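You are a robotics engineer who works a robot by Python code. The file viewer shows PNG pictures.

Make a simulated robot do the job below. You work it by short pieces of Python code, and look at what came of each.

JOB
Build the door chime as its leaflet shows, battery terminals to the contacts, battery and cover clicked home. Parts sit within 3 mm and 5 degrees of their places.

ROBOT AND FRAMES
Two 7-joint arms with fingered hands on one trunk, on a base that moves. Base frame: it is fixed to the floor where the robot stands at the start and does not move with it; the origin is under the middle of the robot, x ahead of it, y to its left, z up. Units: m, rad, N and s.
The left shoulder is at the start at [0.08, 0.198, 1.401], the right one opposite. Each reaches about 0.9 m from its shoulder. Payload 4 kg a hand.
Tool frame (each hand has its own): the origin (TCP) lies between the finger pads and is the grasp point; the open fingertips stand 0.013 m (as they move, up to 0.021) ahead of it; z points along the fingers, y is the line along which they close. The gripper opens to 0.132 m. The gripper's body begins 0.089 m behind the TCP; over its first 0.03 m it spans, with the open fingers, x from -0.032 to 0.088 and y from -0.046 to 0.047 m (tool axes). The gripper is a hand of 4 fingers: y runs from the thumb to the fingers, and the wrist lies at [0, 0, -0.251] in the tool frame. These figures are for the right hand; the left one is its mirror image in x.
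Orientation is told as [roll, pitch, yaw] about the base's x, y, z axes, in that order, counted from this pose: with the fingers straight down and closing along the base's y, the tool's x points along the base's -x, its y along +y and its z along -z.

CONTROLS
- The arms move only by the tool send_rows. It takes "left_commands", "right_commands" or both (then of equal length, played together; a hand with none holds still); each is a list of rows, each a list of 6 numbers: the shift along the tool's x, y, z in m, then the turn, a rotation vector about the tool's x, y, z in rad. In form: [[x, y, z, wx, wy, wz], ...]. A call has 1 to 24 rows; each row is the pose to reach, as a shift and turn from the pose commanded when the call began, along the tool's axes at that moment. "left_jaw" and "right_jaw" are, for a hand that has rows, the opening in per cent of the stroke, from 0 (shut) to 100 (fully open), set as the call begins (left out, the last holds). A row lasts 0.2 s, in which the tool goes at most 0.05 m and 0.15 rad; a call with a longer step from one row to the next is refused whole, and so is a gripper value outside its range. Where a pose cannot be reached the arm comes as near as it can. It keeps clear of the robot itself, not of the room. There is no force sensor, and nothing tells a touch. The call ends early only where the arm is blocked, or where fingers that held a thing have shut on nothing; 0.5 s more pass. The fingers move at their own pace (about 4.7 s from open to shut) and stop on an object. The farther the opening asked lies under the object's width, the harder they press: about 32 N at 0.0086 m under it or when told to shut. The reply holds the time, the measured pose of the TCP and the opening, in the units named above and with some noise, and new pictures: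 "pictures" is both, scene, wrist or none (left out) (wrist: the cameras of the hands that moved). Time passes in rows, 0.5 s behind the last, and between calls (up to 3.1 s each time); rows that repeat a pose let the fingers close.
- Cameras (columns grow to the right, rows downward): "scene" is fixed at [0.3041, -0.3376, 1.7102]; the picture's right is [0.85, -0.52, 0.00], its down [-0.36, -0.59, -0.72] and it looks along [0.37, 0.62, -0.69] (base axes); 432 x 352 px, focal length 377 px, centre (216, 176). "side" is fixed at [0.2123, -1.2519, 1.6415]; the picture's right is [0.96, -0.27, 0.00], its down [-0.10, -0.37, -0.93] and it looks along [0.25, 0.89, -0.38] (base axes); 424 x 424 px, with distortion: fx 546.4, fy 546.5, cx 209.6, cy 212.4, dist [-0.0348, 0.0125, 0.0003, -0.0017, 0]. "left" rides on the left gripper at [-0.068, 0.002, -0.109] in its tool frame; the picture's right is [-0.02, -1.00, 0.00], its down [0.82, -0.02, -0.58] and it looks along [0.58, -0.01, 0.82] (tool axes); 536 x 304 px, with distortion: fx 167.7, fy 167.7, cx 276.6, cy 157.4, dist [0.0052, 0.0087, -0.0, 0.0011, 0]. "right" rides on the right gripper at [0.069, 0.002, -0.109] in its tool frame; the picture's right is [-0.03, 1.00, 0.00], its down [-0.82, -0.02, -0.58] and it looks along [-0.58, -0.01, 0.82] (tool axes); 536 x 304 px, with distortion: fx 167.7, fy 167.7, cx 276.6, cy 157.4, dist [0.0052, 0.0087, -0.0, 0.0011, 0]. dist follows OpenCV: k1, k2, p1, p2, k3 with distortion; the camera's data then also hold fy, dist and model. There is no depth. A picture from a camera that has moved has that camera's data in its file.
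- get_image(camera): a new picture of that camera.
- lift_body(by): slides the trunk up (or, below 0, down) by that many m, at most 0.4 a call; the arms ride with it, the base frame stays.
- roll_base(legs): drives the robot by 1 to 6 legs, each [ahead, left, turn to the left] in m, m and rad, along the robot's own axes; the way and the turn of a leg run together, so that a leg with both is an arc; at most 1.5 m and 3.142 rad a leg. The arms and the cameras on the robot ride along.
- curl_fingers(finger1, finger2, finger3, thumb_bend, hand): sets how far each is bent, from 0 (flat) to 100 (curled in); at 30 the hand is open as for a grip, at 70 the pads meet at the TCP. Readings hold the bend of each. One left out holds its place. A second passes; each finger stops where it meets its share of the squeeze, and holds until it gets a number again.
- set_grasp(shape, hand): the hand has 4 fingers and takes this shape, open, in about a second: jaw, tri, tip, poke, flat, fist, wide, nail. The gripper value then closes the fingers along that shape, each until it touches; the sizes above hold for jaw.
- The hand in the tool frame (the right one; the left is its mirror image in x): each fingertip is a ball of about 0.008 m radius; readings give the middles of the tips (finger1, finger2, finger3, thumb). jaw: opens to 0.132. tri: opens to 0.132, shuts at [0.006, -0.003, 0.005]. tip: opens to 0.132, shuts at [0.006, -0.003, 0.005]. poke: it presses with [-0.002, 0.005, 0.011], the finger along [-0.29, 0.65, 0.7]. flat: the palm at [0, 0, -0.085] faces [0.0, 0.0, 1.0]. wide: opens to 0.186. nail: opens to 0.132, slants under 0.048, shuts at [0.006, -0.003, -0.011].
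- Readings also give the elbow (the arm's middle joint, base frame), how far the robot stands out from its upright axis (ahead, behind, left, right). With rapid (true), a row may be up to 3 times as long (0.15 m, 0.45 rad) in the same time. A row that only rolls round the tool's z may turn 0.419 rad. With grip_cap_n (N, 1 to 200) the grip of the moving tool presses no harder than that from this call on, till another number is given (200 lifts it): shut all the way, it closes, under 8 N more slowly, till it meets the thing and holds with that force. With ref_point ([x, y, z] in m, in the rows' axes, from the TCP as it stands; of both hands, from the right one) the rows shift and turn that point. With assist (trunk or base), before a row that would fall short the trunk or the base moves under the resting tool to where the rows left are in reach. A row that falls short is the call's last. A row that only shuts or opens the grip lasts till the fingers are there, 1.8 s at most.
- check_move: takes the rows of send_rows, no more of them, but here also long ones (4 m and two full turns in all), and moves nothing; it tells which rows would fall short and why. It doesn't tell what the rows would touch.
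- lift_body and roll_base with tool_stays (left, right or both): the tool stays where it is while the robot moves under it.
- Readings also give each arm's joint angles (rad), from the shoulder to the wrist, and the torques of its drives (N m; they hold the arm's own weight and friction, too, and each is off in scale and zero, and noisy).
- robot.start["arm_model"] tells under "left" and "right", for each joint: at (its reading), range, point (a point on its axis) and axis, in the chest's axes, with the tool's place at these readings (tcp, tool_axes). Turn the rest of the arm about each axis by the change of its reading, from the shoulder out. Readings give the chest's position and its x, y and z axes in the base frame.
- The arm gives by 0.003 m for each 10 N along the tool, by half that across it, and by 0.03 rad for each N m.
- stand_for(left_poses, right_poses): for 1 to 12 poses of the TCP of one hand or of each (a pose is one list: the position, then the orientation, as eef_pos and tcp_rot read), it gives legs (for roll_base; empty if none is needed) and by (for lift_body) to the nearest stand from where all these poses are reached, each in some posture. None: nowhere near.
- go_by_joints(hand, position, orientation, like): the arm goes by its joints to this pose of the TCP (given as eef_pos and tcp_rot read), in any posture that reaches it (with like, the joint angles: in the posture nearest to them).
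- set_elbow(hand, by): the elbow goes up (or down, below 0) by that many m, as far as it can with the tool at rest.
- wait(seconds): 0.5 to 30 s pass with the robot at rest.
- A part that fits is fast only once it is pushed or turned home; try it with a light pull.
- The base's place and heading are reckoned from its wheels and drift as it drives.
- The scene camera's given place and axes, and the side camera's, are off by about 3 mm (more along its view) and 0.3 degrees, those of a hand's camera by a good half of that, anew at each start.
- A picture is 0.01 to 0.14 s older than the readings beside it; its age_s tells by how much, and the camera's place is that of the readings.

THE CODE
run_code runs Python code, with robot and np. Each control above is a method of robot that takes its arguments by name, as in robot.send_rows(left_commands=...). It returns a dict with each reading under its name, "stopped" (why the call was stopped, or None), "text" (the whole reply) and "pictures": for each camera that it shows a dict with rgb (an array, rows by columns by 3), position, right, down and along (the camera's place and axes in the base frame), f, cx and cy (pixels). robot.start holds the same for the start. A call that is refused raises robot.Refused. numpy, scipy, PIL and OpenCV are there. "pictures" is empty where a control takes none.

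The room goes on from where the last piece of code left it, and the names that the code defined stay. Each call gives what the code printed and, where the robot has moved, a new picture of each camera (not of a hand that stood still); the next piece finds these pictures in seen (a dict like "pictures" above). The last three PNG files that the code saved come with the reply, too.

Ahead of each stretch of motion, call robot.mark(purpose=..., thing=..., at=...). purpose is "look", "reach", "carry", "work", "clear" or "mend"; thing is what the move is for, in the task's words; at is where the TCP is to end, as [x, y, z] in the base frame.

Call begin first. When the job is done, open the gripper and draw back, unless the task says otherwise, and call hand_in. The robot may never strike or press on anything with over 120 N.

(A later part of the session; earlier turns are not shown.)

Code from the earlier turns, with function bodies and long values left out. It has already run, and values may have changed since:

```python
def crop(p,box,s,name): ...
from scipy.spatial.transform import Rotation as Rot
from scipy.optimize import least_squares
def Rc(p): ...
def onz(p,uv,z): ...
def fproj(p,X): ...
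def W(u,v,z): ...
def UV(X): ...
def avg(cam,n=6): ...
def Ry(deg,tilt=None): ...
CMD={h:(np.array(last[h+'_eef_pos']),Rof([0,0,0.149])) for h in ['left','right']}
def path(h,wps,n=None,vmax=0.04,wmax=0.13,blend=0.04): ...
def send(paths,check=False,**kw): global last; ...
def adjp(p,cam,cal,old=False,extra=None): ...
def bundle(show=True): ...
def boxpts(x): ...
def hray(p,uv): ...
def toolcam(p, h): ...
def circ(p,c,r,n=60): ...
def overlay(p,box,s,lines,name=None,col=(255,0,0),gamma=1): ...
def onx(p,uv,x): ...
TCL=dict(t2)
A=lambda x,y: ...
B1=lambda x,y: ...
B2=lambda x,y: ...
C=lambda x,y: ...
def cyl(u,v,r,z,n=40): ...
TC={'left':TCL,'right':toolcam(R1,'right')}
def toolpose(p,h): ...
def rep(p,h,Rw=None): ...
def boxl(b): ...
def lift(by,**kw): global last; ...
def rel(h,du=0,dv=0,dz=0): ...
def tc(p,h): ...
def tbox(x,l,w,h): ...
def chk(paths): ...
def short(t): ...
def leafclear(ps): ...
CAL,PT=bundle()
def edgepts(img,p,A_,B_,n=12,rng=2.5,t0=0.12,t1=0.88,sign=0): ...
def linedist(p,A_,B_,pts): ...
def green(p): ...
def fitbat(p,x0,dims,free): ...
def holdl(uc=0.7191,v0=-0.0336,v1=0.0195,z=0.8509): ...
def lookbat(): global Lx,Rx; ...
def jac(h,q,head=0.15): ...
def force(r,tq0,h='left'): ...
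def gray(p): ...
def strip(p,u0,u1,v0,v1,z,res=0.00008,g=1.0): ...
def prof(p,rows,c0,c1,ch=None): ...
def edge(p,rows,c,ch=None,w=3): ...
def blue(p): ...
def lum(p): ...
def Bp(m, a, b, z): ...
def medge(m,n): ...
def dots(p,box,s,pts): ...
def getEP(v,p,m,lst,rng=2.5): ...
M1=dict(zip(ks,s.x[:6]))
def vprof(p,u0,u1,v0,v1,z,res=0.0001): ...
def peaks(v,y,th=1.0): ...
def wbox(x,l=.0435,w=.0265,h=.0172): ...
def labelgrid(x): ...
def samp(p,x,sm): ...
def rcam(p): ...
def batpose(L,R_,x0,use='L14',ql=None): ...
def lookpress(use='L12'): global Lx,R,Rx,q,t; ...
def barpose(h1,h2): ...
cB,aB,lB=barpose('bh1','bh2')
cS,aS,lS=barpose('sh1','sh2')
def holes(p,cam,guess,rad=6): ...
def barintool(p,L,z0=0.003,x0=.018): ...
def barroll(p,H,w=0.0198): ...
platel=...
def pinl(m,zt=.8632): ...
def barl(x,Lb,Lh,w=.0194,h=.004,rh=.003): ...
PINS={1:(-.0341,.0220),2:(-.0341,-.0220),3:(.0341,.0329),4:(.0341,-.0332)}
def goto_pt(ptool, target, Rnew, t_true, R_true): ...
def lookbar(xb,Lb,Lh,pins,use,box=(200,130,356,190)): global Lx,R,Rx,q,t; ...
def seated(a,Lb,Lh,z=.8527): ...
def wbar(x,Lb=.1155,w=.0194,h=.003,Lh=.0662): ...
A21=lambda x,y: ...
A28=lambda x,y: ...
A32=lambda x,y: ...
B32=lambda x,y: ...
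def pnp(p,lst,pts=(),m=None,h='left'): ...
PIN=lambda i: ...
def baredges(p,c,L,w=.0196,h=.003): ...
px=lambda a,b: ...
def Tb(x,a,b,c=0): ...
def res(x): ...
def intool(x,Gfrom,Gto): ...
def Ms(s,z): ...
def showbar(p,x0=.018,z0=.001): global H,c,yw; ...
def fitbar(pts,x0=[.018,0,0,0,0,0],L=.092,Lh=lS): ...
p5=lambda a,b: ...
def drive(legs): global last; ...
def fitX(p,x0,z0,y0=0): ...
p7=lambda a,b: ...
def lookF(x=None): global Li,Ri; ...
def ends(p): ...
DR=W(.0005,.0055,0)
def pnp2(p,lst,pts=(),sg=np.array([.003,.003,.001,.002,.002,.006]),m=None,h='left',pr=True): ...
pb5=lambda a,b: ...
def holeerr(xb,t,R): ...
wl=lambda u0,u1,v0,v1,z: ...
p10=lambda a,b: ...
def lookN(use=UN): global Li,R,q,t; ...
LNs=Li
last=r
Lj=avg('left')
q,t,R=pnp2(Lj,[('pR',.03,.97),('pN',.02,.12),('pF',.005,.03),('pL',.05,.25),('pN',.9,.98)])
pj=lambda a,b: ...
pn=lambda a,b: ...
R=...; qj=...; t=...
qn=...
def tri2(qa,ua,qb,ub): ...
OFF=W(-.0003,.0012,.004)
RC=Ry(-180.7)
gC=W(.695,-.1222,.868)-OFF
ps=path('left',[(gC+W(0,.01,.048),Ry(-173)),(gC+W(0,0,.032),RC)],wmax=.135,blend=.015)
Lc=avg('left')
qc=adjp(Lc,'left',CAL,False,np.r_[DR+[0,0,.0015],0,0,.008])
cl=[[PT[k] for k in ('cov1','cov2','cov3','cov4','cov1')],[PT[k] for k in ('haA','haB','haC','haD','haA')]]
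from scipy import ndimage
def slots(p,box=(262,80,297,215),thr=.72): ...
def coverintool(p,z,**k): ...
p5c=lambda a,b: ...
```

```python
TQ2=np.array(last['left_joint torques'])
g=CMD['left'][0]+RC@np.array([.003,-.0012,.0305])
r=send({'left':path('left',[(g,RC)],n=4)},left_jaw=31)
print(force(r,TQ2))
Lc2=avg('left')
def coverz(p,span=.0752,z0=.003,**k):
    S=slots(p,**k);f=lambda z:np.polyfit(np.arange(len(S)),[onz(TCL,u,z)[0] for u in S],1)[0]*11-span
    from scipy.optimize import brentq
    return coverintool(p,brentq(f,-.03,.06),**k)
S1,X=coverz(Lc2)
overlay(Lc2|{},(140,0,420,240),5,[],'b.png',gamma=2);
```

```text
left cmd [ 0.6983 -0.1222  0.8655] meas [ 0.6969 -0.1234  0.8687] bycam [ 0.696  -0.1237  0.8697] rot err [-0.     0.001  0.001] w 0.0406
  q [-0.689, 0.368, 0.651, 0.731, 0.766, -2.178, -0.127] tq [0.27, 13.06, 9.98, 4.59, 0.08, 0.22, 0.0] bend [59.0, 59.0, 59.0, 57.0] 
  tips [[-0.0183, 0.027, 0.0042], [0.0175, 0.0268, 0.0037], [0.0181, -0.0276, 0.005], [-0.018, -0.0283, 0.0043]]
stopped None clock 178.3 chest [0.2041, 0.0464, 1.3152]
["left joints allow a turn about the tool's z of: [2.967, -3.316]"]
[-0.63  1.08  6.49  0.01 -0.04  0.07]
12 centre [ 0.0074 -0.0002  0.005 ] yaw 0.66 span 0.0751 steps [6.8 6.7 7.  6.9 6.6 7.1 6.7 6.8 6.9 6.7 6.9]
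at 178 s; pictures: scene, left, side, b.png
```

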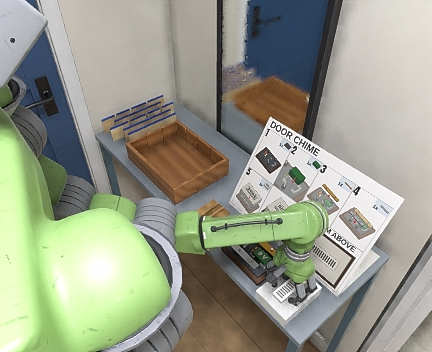

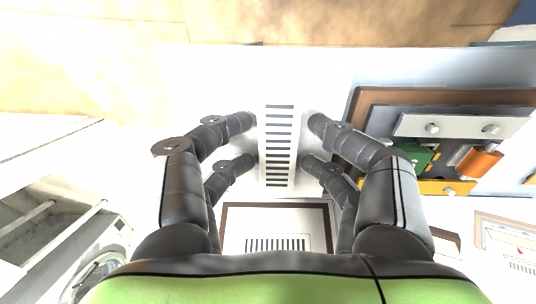

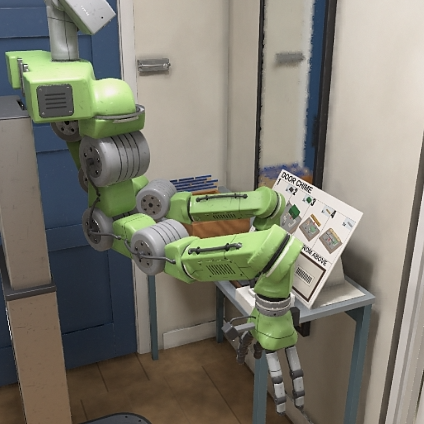

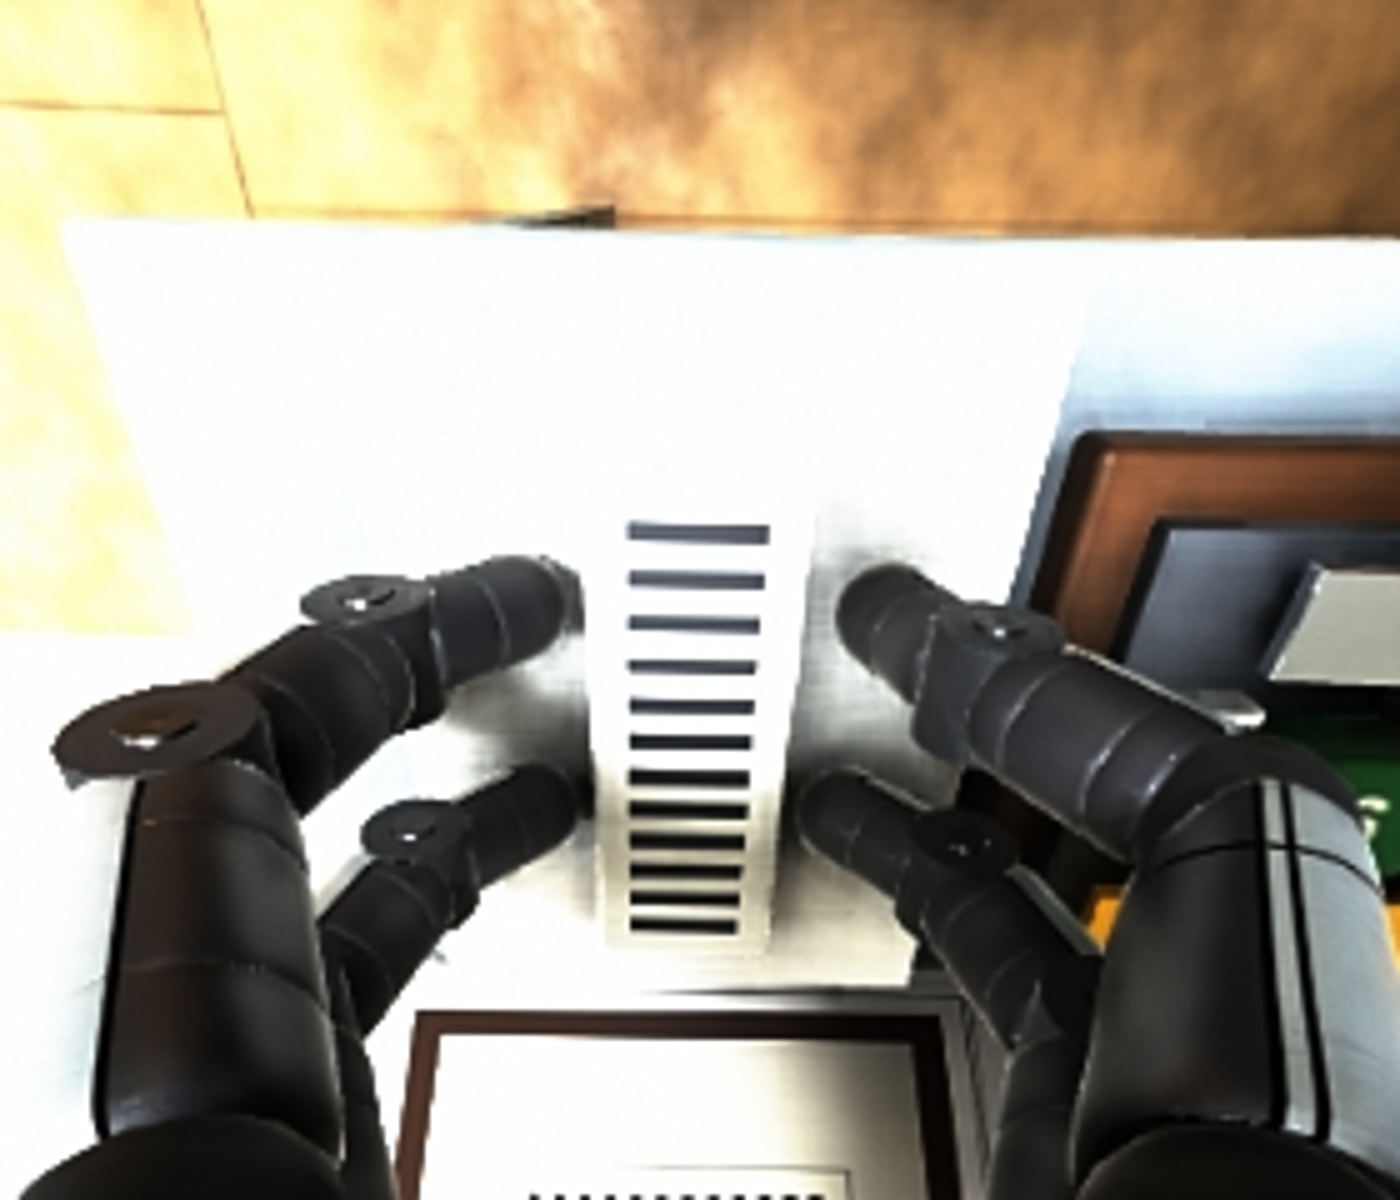

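```python
r=send({'left':[(rel('left',0,0,.002),RC)]*4},left_jaw=0,grip_cap_n=20)
print(force(r,TQ2))
Lc3=avg('left');S2,X=coverz(Lc3)
overlay(Lc3,(140,0,420,240),5,[],'b.png',gamma=2);
```

```text
left cmd [ 0.6983 -0.1222  0.8675] meas [ 0.696  -0.1253  0.869 ] bycam [ 0.6972 -0.1241  0.8692] rot err [-0.002  0.005 -0.001] w 0.0277
  q [-0.688, 0.372, 0.651, 0.728, 0.77, -2.182, -0.126] tq [0.19, 15.21, 11.56, 5.53, 0.07, -0.09, 0.05] bend [63.0, 63.0, 62.0, 61.0] 
  tips [[-0.0173, 0.0213, 0.005], [0.0182, 0.0216, 0.0057], [0.0182, -0.0212, 0.0053], [-0.0179, -0.021, 0.0056]]
stopped None clock 179.6 chest [0.2056, 0.0453, 1.315]
["left joints allow a turn about the tool's z of: [2.967, -3.316]"]
[ 0.95 -0.11  1.51 -0.03 -0.04  0.03]
12 centre [ 0.0064 -0.0005  0.0047] yaw 0.25 span 0.0752 steps [6.8 6.8 7.  6.8 6.6 7.3 6.6 6.8 6.8 6.9 6.8]
at 180 s; pictures: scene, left, side, b.png
```

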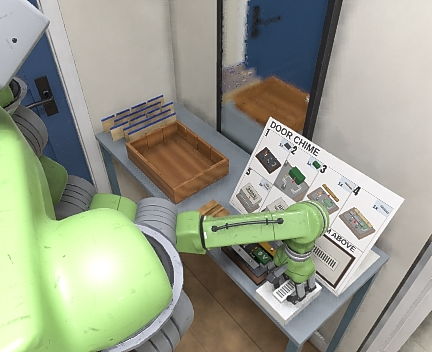

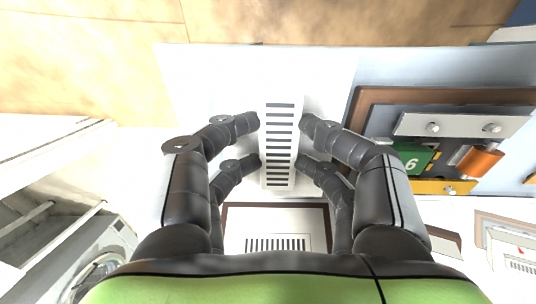

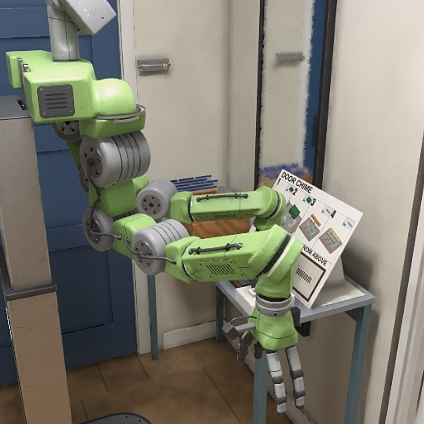

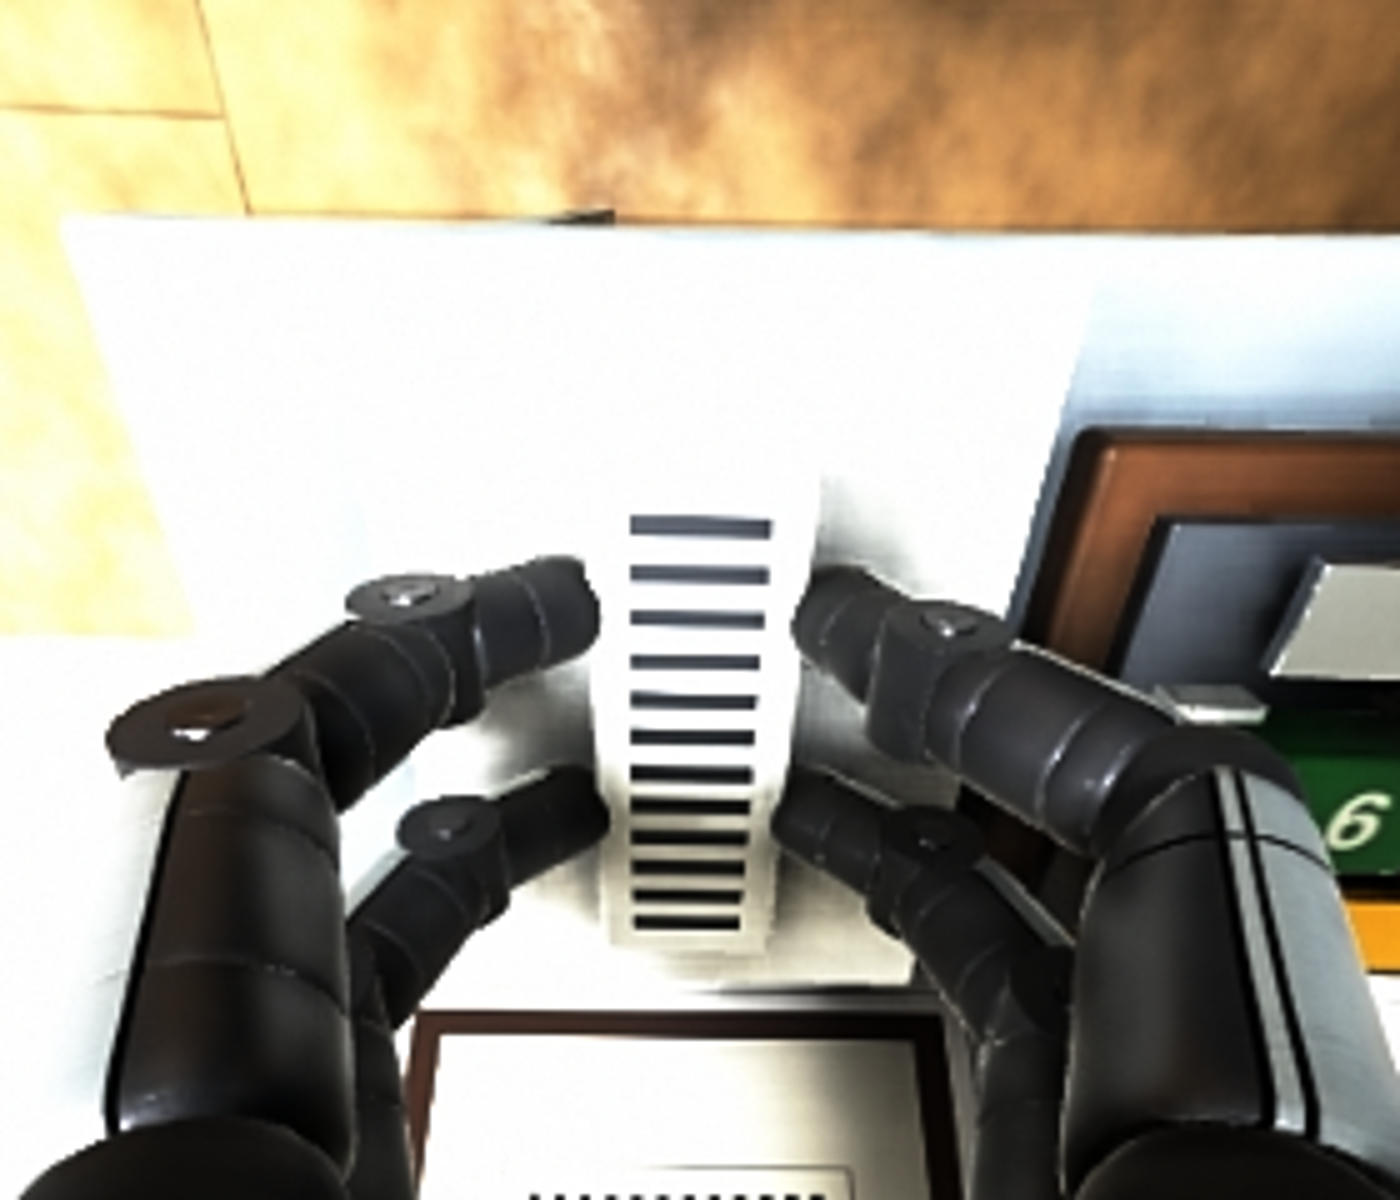

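```python
robot.mark(purpose='carry',thing='cover',at=W(.72,.013,.88).tolist())
r=send({'left':path('left',[(rel('left',0,0,.015),None)],n=3)})
print(force(r,TQ2))
Lc4=avg('left');S3,X=coverz(Lc4);print((S3-S2).round(2).T)
overlay(Lc4,(140,0,420,240),5,[],'b.png',gamma=2)
crop(avg('scene',10),(210,220,340,335),10,'c.png')
```

```text
left cmd [ 0.6983 -0.1222  0.8825] meas [ 0.6975 -0.1246  0.8833] bycam [ 0.6959 -0.1239  0.8841] rot err [-0.002  0.005 -0.001] w 0.0275
  q [-0.689, 0.363, 0.696, 0.723, 0.799, -2.231, -0.094] tq [-0.15, 16.64, 12.75, 6.19, -0.01, -0.01, 0.08] bend [63.0, 63.0, 62.0, 62.0] 
  tips [[-0.0173, 0.0213, 0.005], [0.0183, 0.0203, 0.0047], [0.0182, -0.0212, 0.0053], [-0.0179, -0.021, 0.0056]]
stopped None clock 180.5 chest [0.2056, 0.0453, 1.315]
["left joints allow a turn about the tool's z of: [2.967, -3.316]"]
[ 0.48  0.41 -0.44 -0.11  0.    0.  ]
12 centre [ 0.0061 -0.0005  0.0045] yaw 0.24 span 0.0752 steps [6.8 6.8 7.1 6.7 6.6 7.2 6.6 6.8 6.8 6.9 6.9]
[[ 0.23  0.05  0.09 -0.14 -0.21 -0.14  0.04 -0.05 -0.07  0.06  0.2   0.01]
 [-0.21 -0.18 -0.18 -0.06 -0.19 -0.07 -0.1  -0.07 -0.05 -0.03  0.01  0.03]]
at 181 s; pictures: scene, left, side, b.png, c.png
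```

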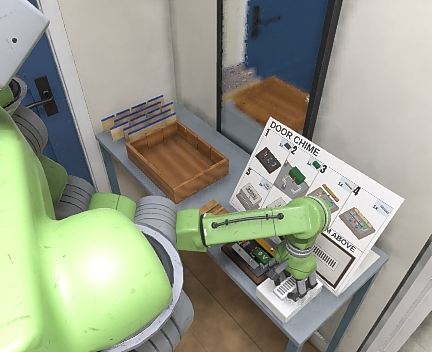

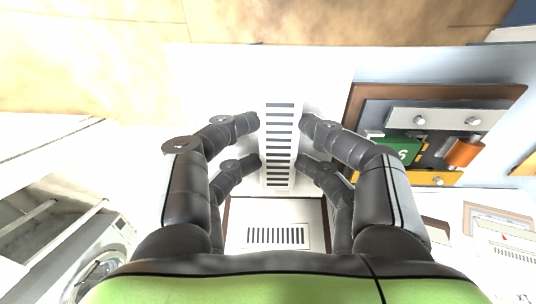

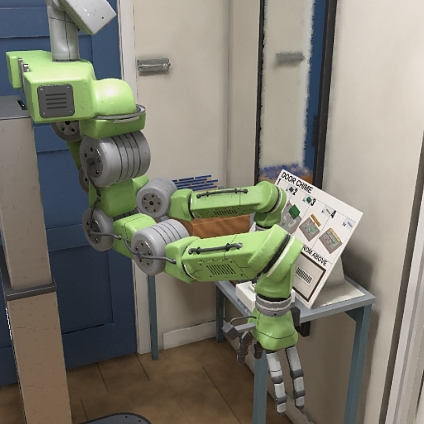

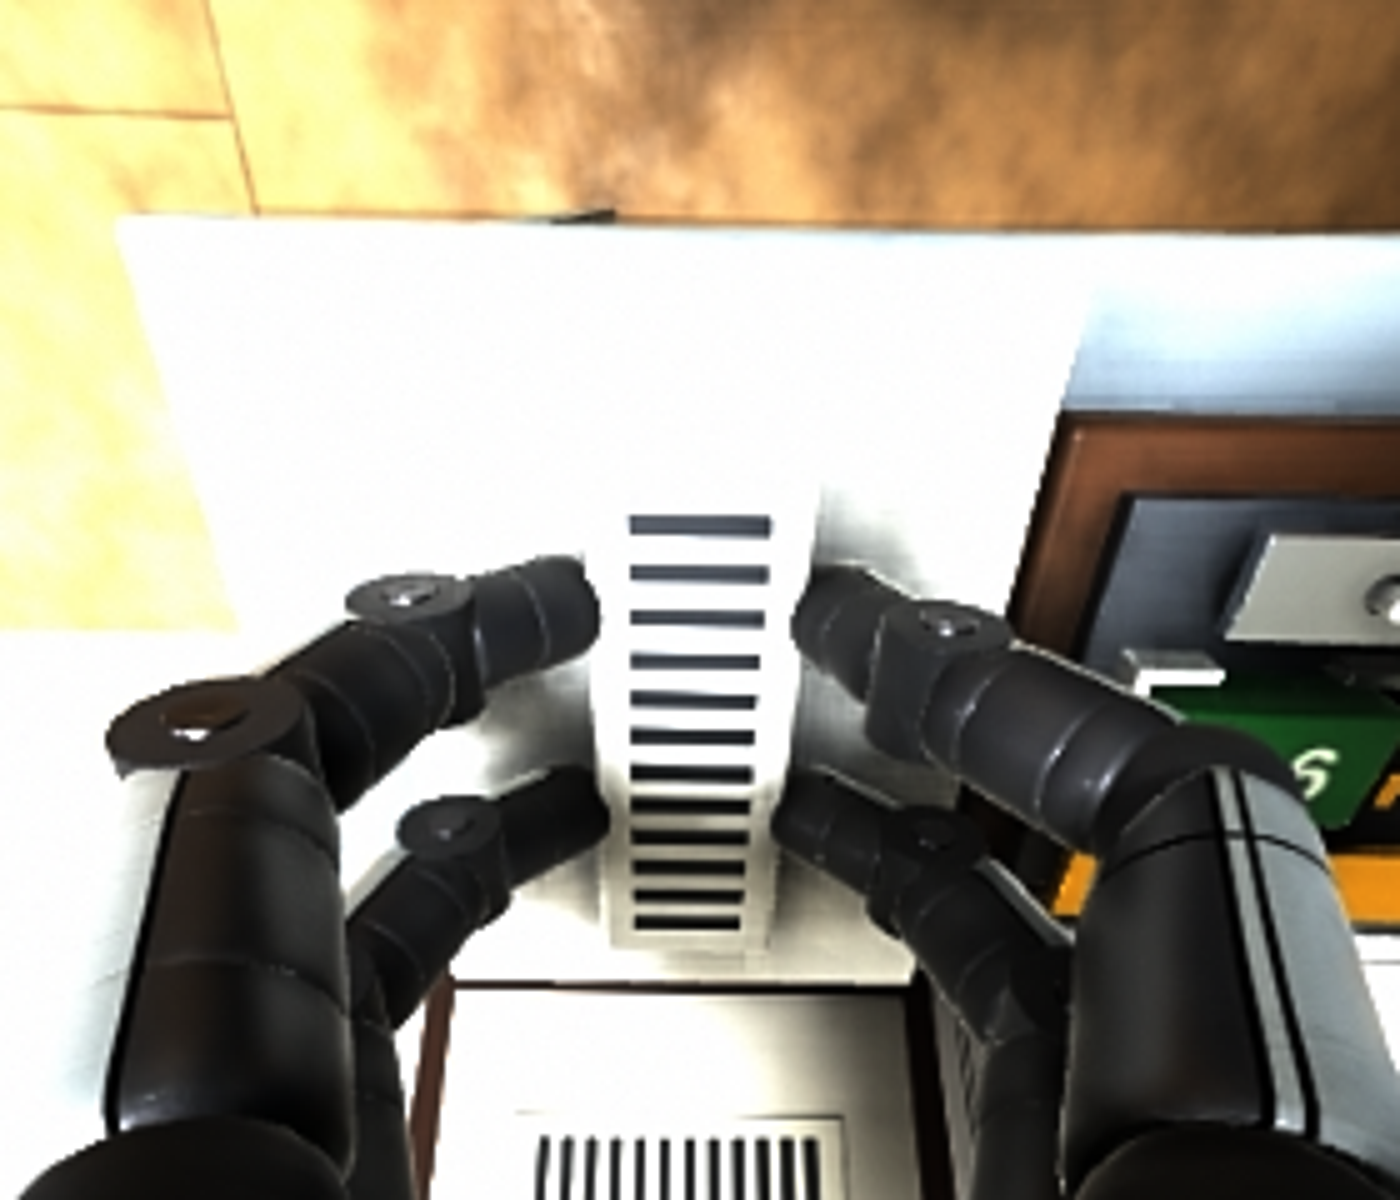

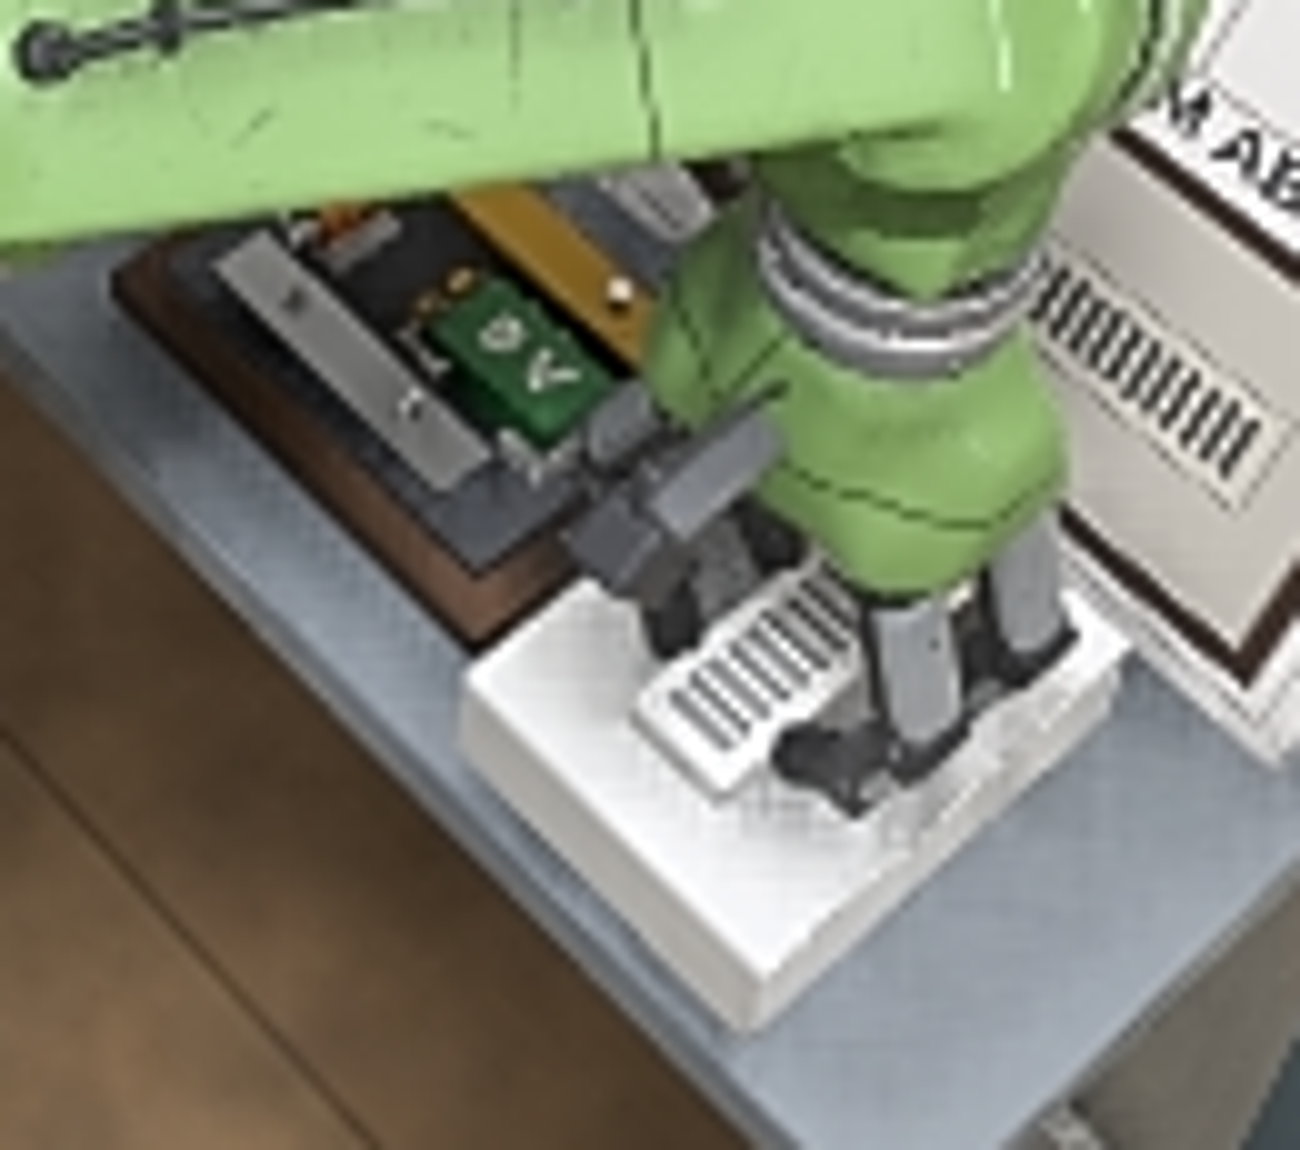

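```python
RK=Ry(-90.4);hK=W(.7201,.015,.921)-W(-.0003,.0012,.002)
ps=path('left',[(rel('left',0,0,.047),None),(hK+W(0,-.004,.008),RK),(hK,RK)],vmax=.03,wmax=.125,blend=.012)
print(len(ps),chk({'left':ps}),[UV(p[0]) for p in ps[:5]])
r=send({'left':ps});TQ3=np.array(r['left_joint torques'])
Lk=avg('left');S4,X=coverz(Lk);print((S4-S2).round(2).T)
overlay(Lk,(130,0,430,240),5,[],'b.png',gamma=2)
crop(avg('scene',10),(200,200,310,300),12,'c.png')
```

```text
17 every row is in reach [array([ 0.6983, -0.1222,  0.8925]), array([ 0.6983, -0.1222,  0.9139]), array([ 0.6991, -0.1177,  0.9294]), array([ 0.7007, -0.1077,  0.9292]), array([ 0.7024, -0.0978,  0.929 ])]
left cmd [0.7204 0.0138 0.919 ] meas [0.7217 0.012  0.9211] bycam [0.7207 0.0104 0.9224] rot err [0.003 0.006 0.001] w 0.0277
  q [-0.438, 0.009, 1.251, 0.567, 0.85, -2.314, 1.283] tq [0.21, 13.2, 13.44, 6.93, -0.09, 0.07, -0.04] bend [62.0, 63.0, 62.0, 61.0] 
  tips [[-0.0173, 0.0213, 0.005], [0.0174, 0.0208, 0.0047], [0.0182, -0.0212, 0.0053], [-0.0179, -0.021, 0.0056]]
stopped None clock 184.3 chest [0.2066, 0.0481, 1.3152]
["left joints allow a turn about the tool's z of: [4.712, -1.92]"]
12 centre [ 0.0063 -0.0003  0.0047] yaw -0.22 span 0.0752 steps [6.8 6.8 7.  6.8 6.8 7.  6.6 6.9 6.9 7.  6.8]
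[[-0.79 -0.97 -0.43 -0.54 -0.25 -0.46  0.31 -0.57 -0.36 -0.1  -0.05  0.24]
 [-0.09 -0.07 -0.08 -0.05 -0.12  0.09 -0.12 -0.17 -0.08 -0.01  0.04 -0.02]]
at 184 s; pictures: scene, left, side, b.png, c.png
```

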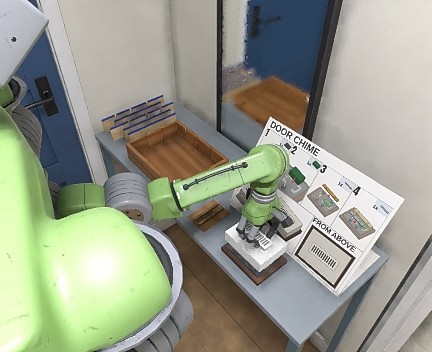

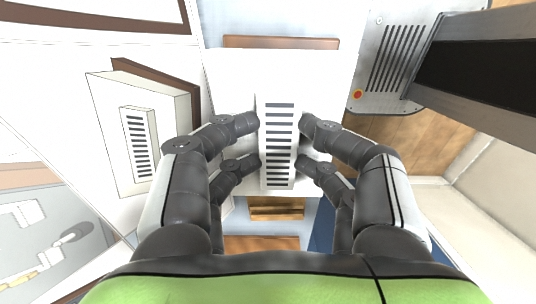

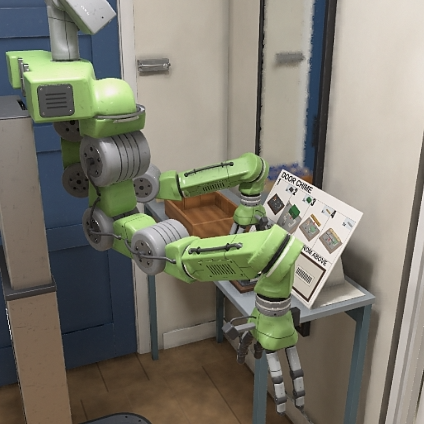

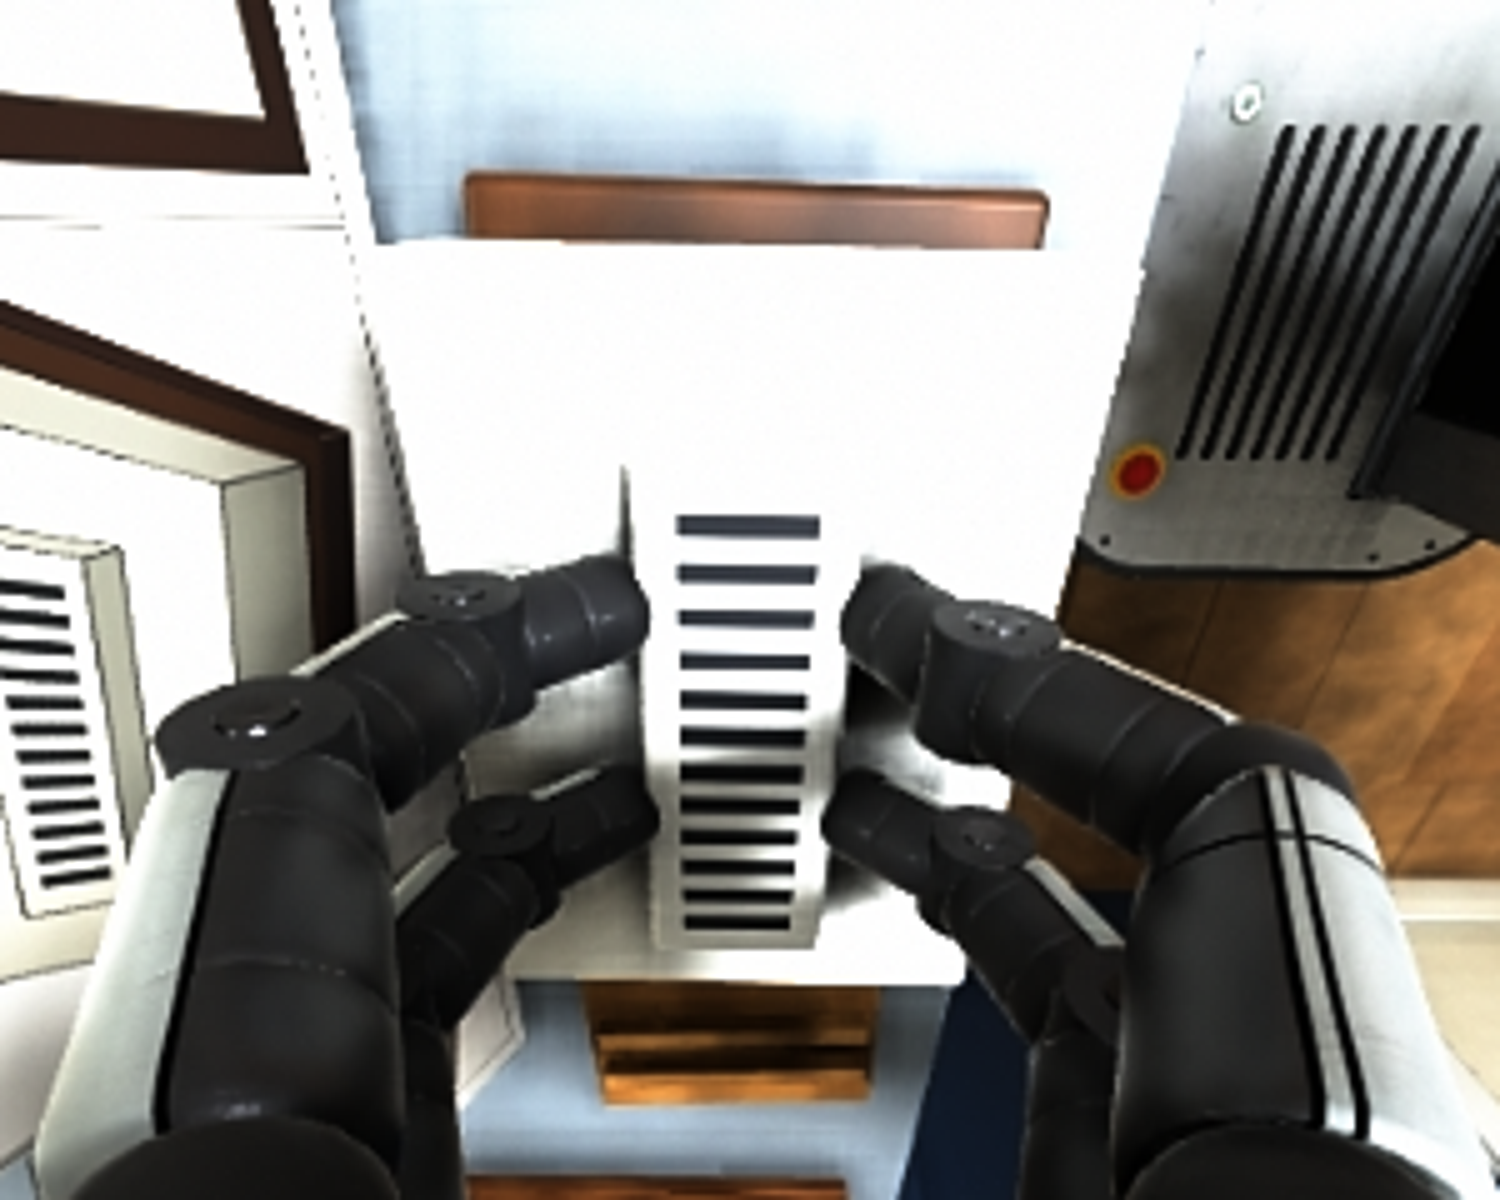

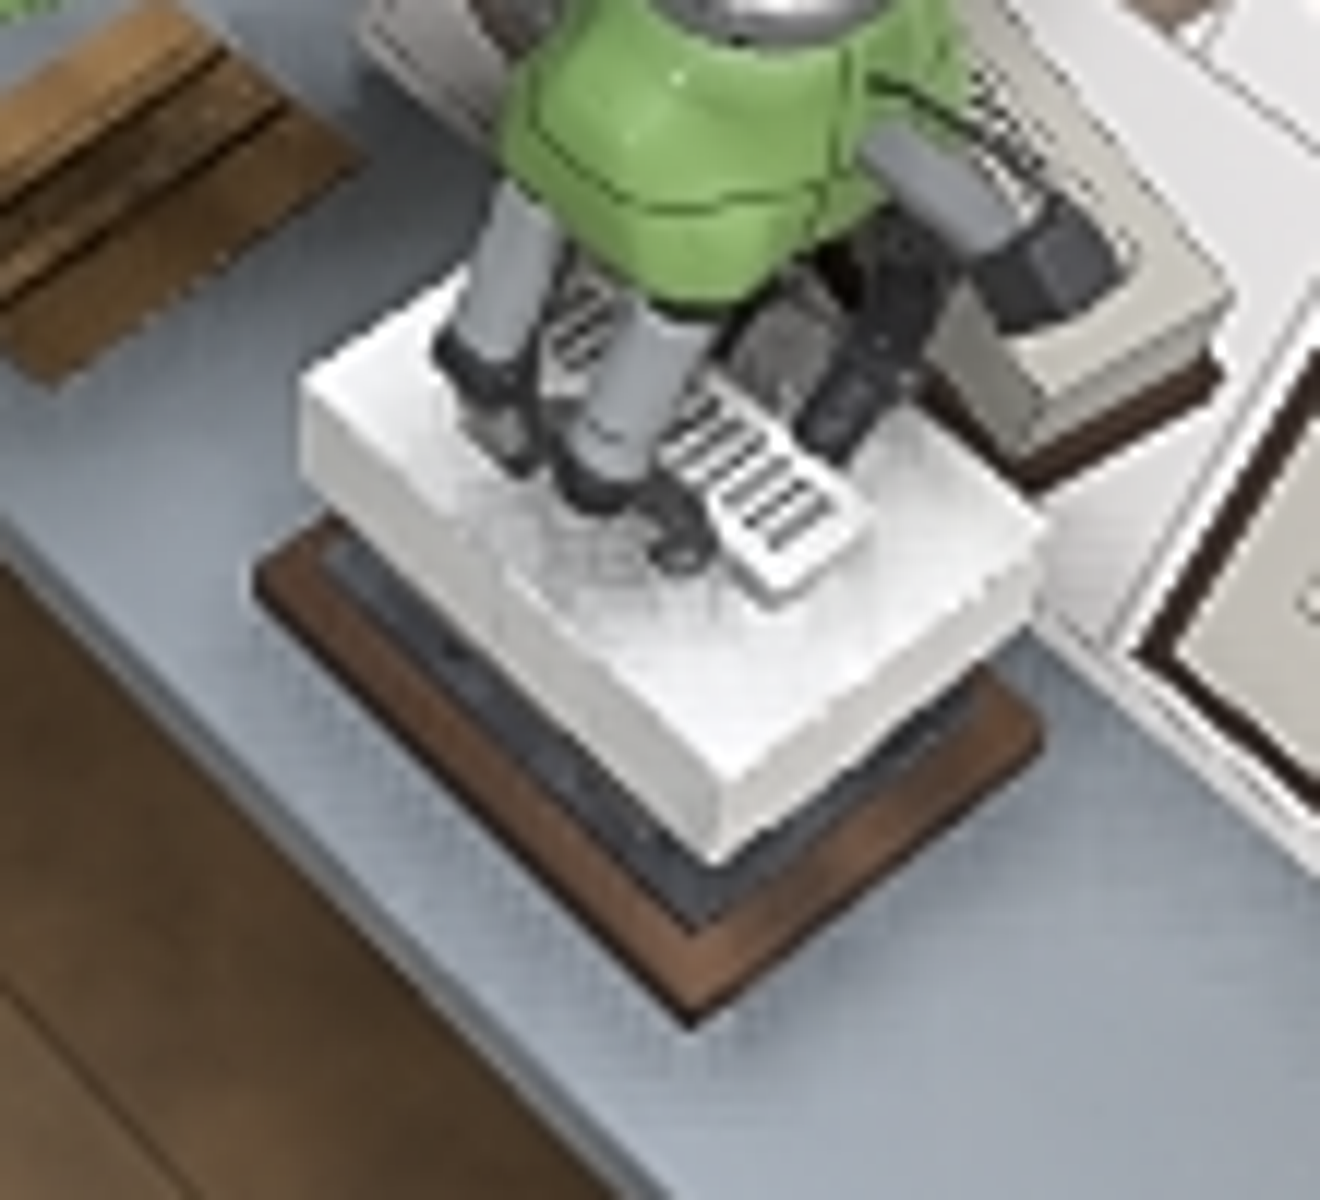

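```python
def warm(p):
    a=p['rgb'].astype(float);return a[...,2]
def woodEP(p,q,ts=(0.012,.06),wa=.0567,wb=.075,z=.833,rng=3):
    img=warm(p);out=[]
    for nm,A_,B_,t0,t1,n in [('R',Bp(M1,-wa,-wb,z),Bp(M1,wa,-wb,z),.06,.94,20),('N',Bp(M1,-wa,-wb,z),Bp(M1,-wa,wb,z),*ts,4),('F',Bp(M1,wa,-wb,z),Bp(M1,wa,wb,z),*ts,4)]:
        a,b,c=fproj(q,np.array([A_,B_,Bp(M1,0,0,z)]));d=b-a;sg=-np.sign(np.array([-d[1],d[0]])@(c-a))
        out.append((nm,edgepts(img,q,A_,B_,n=n,rng=rng,t0=t0,t1=t1,sign=sg)))
    return out
Qp=Rot.from_euler('z',-np.radians(-.16)).as_matrix()
for p_,q_ in ((Lj,qj),(LNs,qn)):
    for nm,e in woodEP(p_,q_,ts=(.025,.06)):
        X=np.array([Qp@UV(onz(q_,u,.833)-Bp(M1,0,0,0)) for u in e]);print(nm,X.mean(0).round(4),X.std(0).round(4))
# cover edges in the tool frame
xc=np.array([.0058,-.0003,.0155,0,0,0]);HL,HW,HH=.0666,.05,.0345
def Tc(x,a,b,c=0): return x[:3]+Rot.from_rotvec(x[3:6]).as_matrix()@[a,b,c]
def coverEP(p,x,which):
    out={}
    for nm,A_,B_,t0,t1 in which:
        A_,B_=Tc(x,*A_),Tc(x,*B_);a,b,c=fproj(TCL,np.array([A_,B_,Tc(x,0,0)]));d=b-a;sg=np.sign(np.array([-d[1],d[0]])@(c-a))
        out[nm]=edgepts(lum(p),TCL,A_,B_,n=10,rng=2.5,t0=t0,t1=t1,sign=sg)
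    return out
WH=[('nb',(-HL,HW,HH),(-HL,-HW,HH),.1,.92),('ft',(HL,HW,0),(HL,-HW,0),.05,.95),('r1',(-HL,-HW,0),(HL,-HW,0),.03,.36),('r2',(-HL,-HW,0),(HL,-HW,0),.93,.98),('l1',(-HL,HW,0),(HL,HW,0),.12,.33)]
E=coverEP(Lk,xc,WH)
for nm,e in E.items():
    X=np.array([onz(TCL,u,xc[2]+(HH if nm=='nb' else 0)) for u in e]);i=0 if nm in('nb','ft') else 1
    k=np.polyfit(X[:,1-i],X[:,i],1);print(nm,X.mean(0).round(4),'slope',np.degrees(k[0]).round(2),'sd',np.std(X[:,i]-np.polyval(k,X[:,1-i])).round(5))
covl=lambda x:[[Tc(x,a*HL,b*HW,c) for a,b in [(1,1),(1,-1),(-1,-1),(-1,1),(1,1)]] for c in (0,HH)]
overlay(TCL|{'rgb':Lk['rgb']},(180,20,380,210),7,covl(xc),'a.png',gamma=2);
```

```text
R [-0.     -0.0752  0.833 ] [0.0303 0.0001 0.    ]
N [-0.0575 -0.0685  0.833 ] [0.0001 0.002  0.    ]
F [ 0.057  -0.0686  0.833 ] [0.0001 0.002  0.    ]
R [ 0.0001 -0.0747  0.833 ] [0.0304 0.0002 0.    ]
N [-0.0572 -0.0686  0.833 ] [0.    0.002 0.   ]
F [ 0.0571 -0.0685  0.833 ] [0.     0.0019 0.    ]
nb [-0.0617 -0.0013  0.05  ] slope 0.34 sd 0.00011
ft [ 0.0725 -0.0003  0.0155] slope -0.05 sd 0.0003
r1 [-0.0349 -0.0501  0.0155] slope -0.94 sd 0.00026
r2 [ 0.0664 -0.0504  0.0155] slope -8.32 sd 8e-05
l1 [-0.0309  0.0494  0.0155] slope -0.27 sd 0.00015
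at 184 s; pictures: a.png
```

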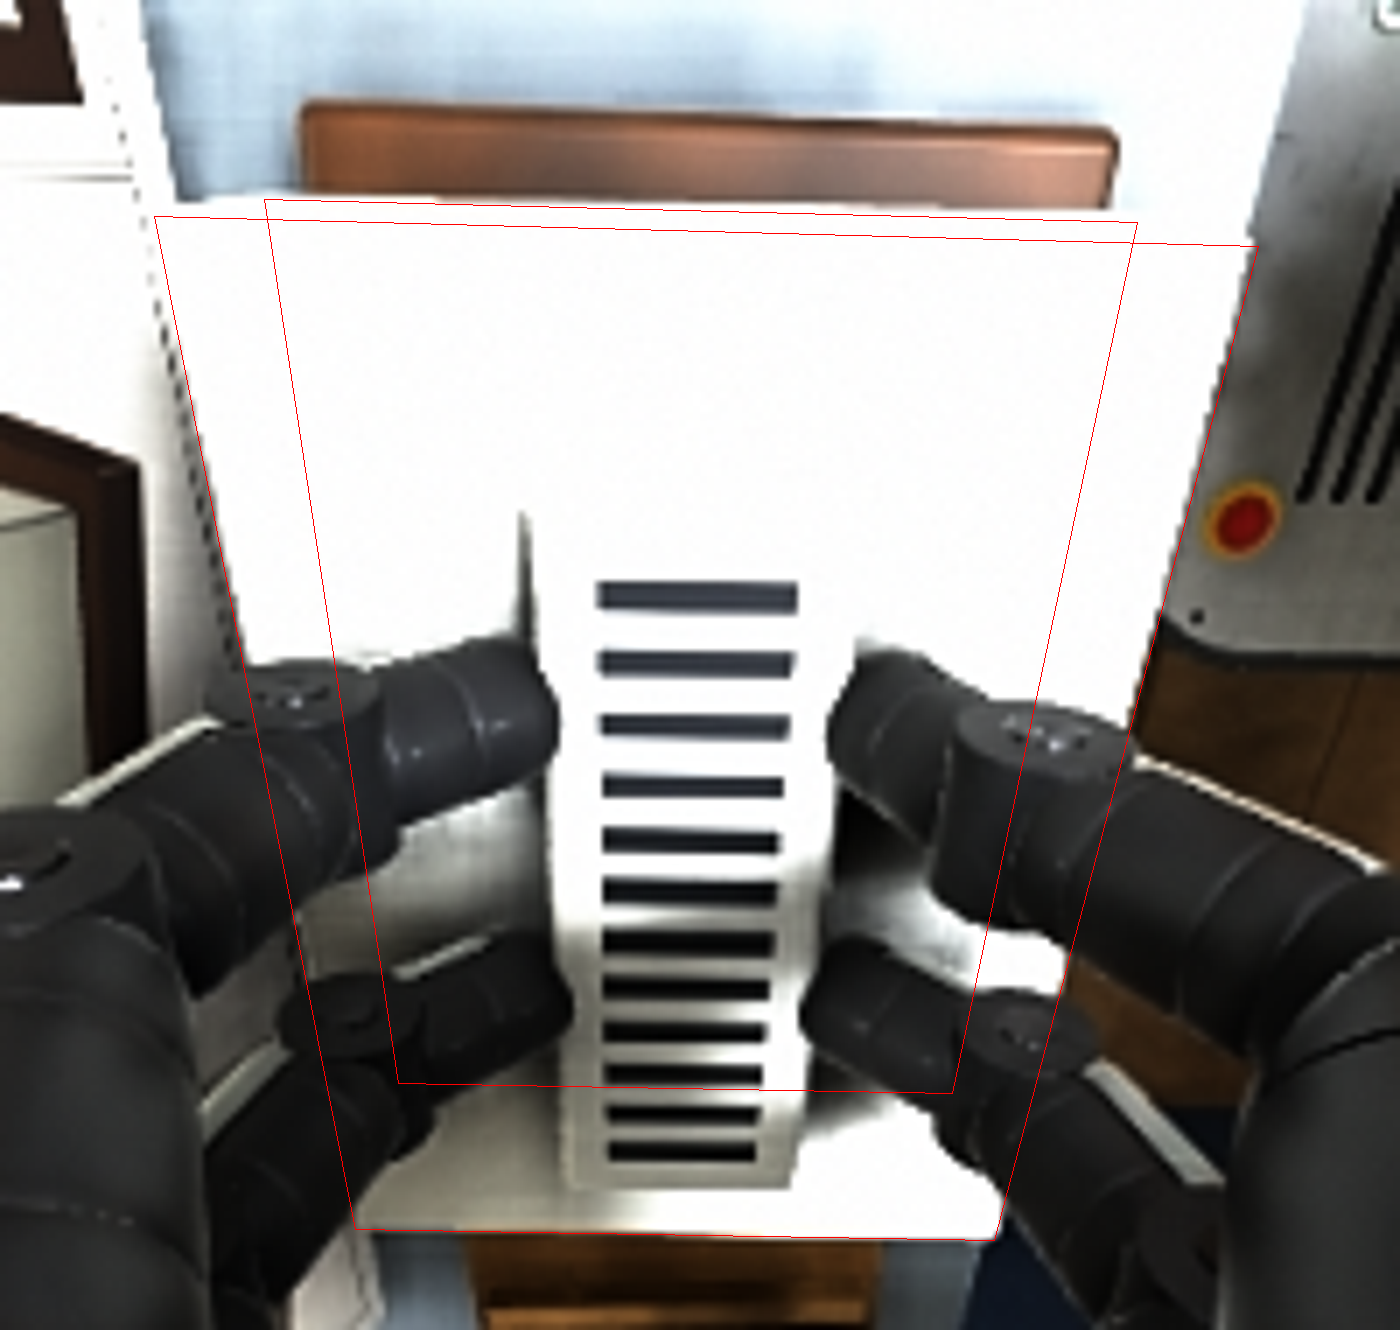

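```python
HL,HW=.0663,.0495;xc=np.array([.0049,-.0006,.0148,0,0,np.radians(-.3)])
def pnpw(p,sg=np.array([.003,.003,.0015,.002,.002,.008]),ts=(.025,.06),ex0=None):
    o=np.r_[DR+[0,0,.001],0,0,.008];cam=lambda x:adjp(p,'left',CAL,False,o+x*sg);ex=np.zeros(6) if ex0 is None else ex0
    ed={'R':(Bp(M1,-.05,-.075,.833),Bp(M1,.05,-.075,.833)),'N':(Bp(M1,-.0574,-.075,.833),Bp(M1,-.0574,0,.833)),'F':(Bp(M1,.057,-.075,.833),Bp(M1,.057,0,.833))}
    for it in range(3):
        E=woodEP(p,cam(ex),ts=ts,rng=4 if it==0 else 2.5)
        s=least_squares(lambda x:np.concatenate([x]+[linedist(cam(x),*ed[n],e)/.25 for n,e in E]),ex,loss='soft_l1');ex=s.x
    q=cam(ex);R=Rc(q)@Rc(TC['left']).T;t=q['position']-R@TC['left']['position']
    print('tcp',UV(t),'minus cmd',UV(t-CMD['left'][0]),'rot-cmd',np.degrees(UV(Rot.from_matrix(R@CMD['left'][1].T).as_rotvec())).round(2),'res',np.abs(s.fun[6:]).mean().round(2),'ex',ex.round(1))
    cb=t+R@Tc(xc,0,0,HH);ax=UV(R@(Tc(xc,1,0)-Tc(xc,0,0)))
    print('cover bottom centre - plate',UV(cb-Bp(M1,0,0,0)),'yaw err',(np.degrees(np.arctan2(-ax[0],ax[1]))+.16).round(2),'corner z',[round(float((t+R@X)[2]),4) for X in covl(xc)[1][:4]])
    return q,t,R
def lookC(**k):
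    global Lk,q,t,R,Ck
    Lk=avg('left');print('F',force(last,TQ3));q,t,R=pnpw(Lk,**k)
    try: S,X=coverz(Lk)
    except Exception as e: print('slots',e)
    bw=[[t+R@x for x in l] for l in covl(xc)]
    overlay(q,(170,20,390,210),6,bw+[[Bp(M1,a*.0572,b*.075,.833) for a,b in [(1,1),(1,-1),(-1,-1),(-1,1)]]],'a.png',gamma=1.5)
    Ck=avg('scene',10);crop(Ck,(205,210,305,300),13,'c.png')
lookC()
```

```text
F [0. 0. 0. 0. 0. 0.]
tcp [0.7211 0.0153 0.9231] minus cmd [0.0007 0.0015 0.0041] rot-cmd [0.25 0.19 0.54] res 0.38 ex [ 0.2 -0.1 -0.1 -0.  -0.   0. ]
cover bottom centre - plate [ 0.0007 -0.0001  0.8738] yaw err 0.6 corner z [0.8739, 0.8743, 0.8737, 0.8734]
12 centre [ 0.0063 -0.0003  0.0047] yaw -0.22 span 0.0752 steps [6.8 6.8 7.  6.8 6.8 7.  6.6 6.9 6.9 6.9 6.8]
at 184 s; pictures: a.png, c.png
```

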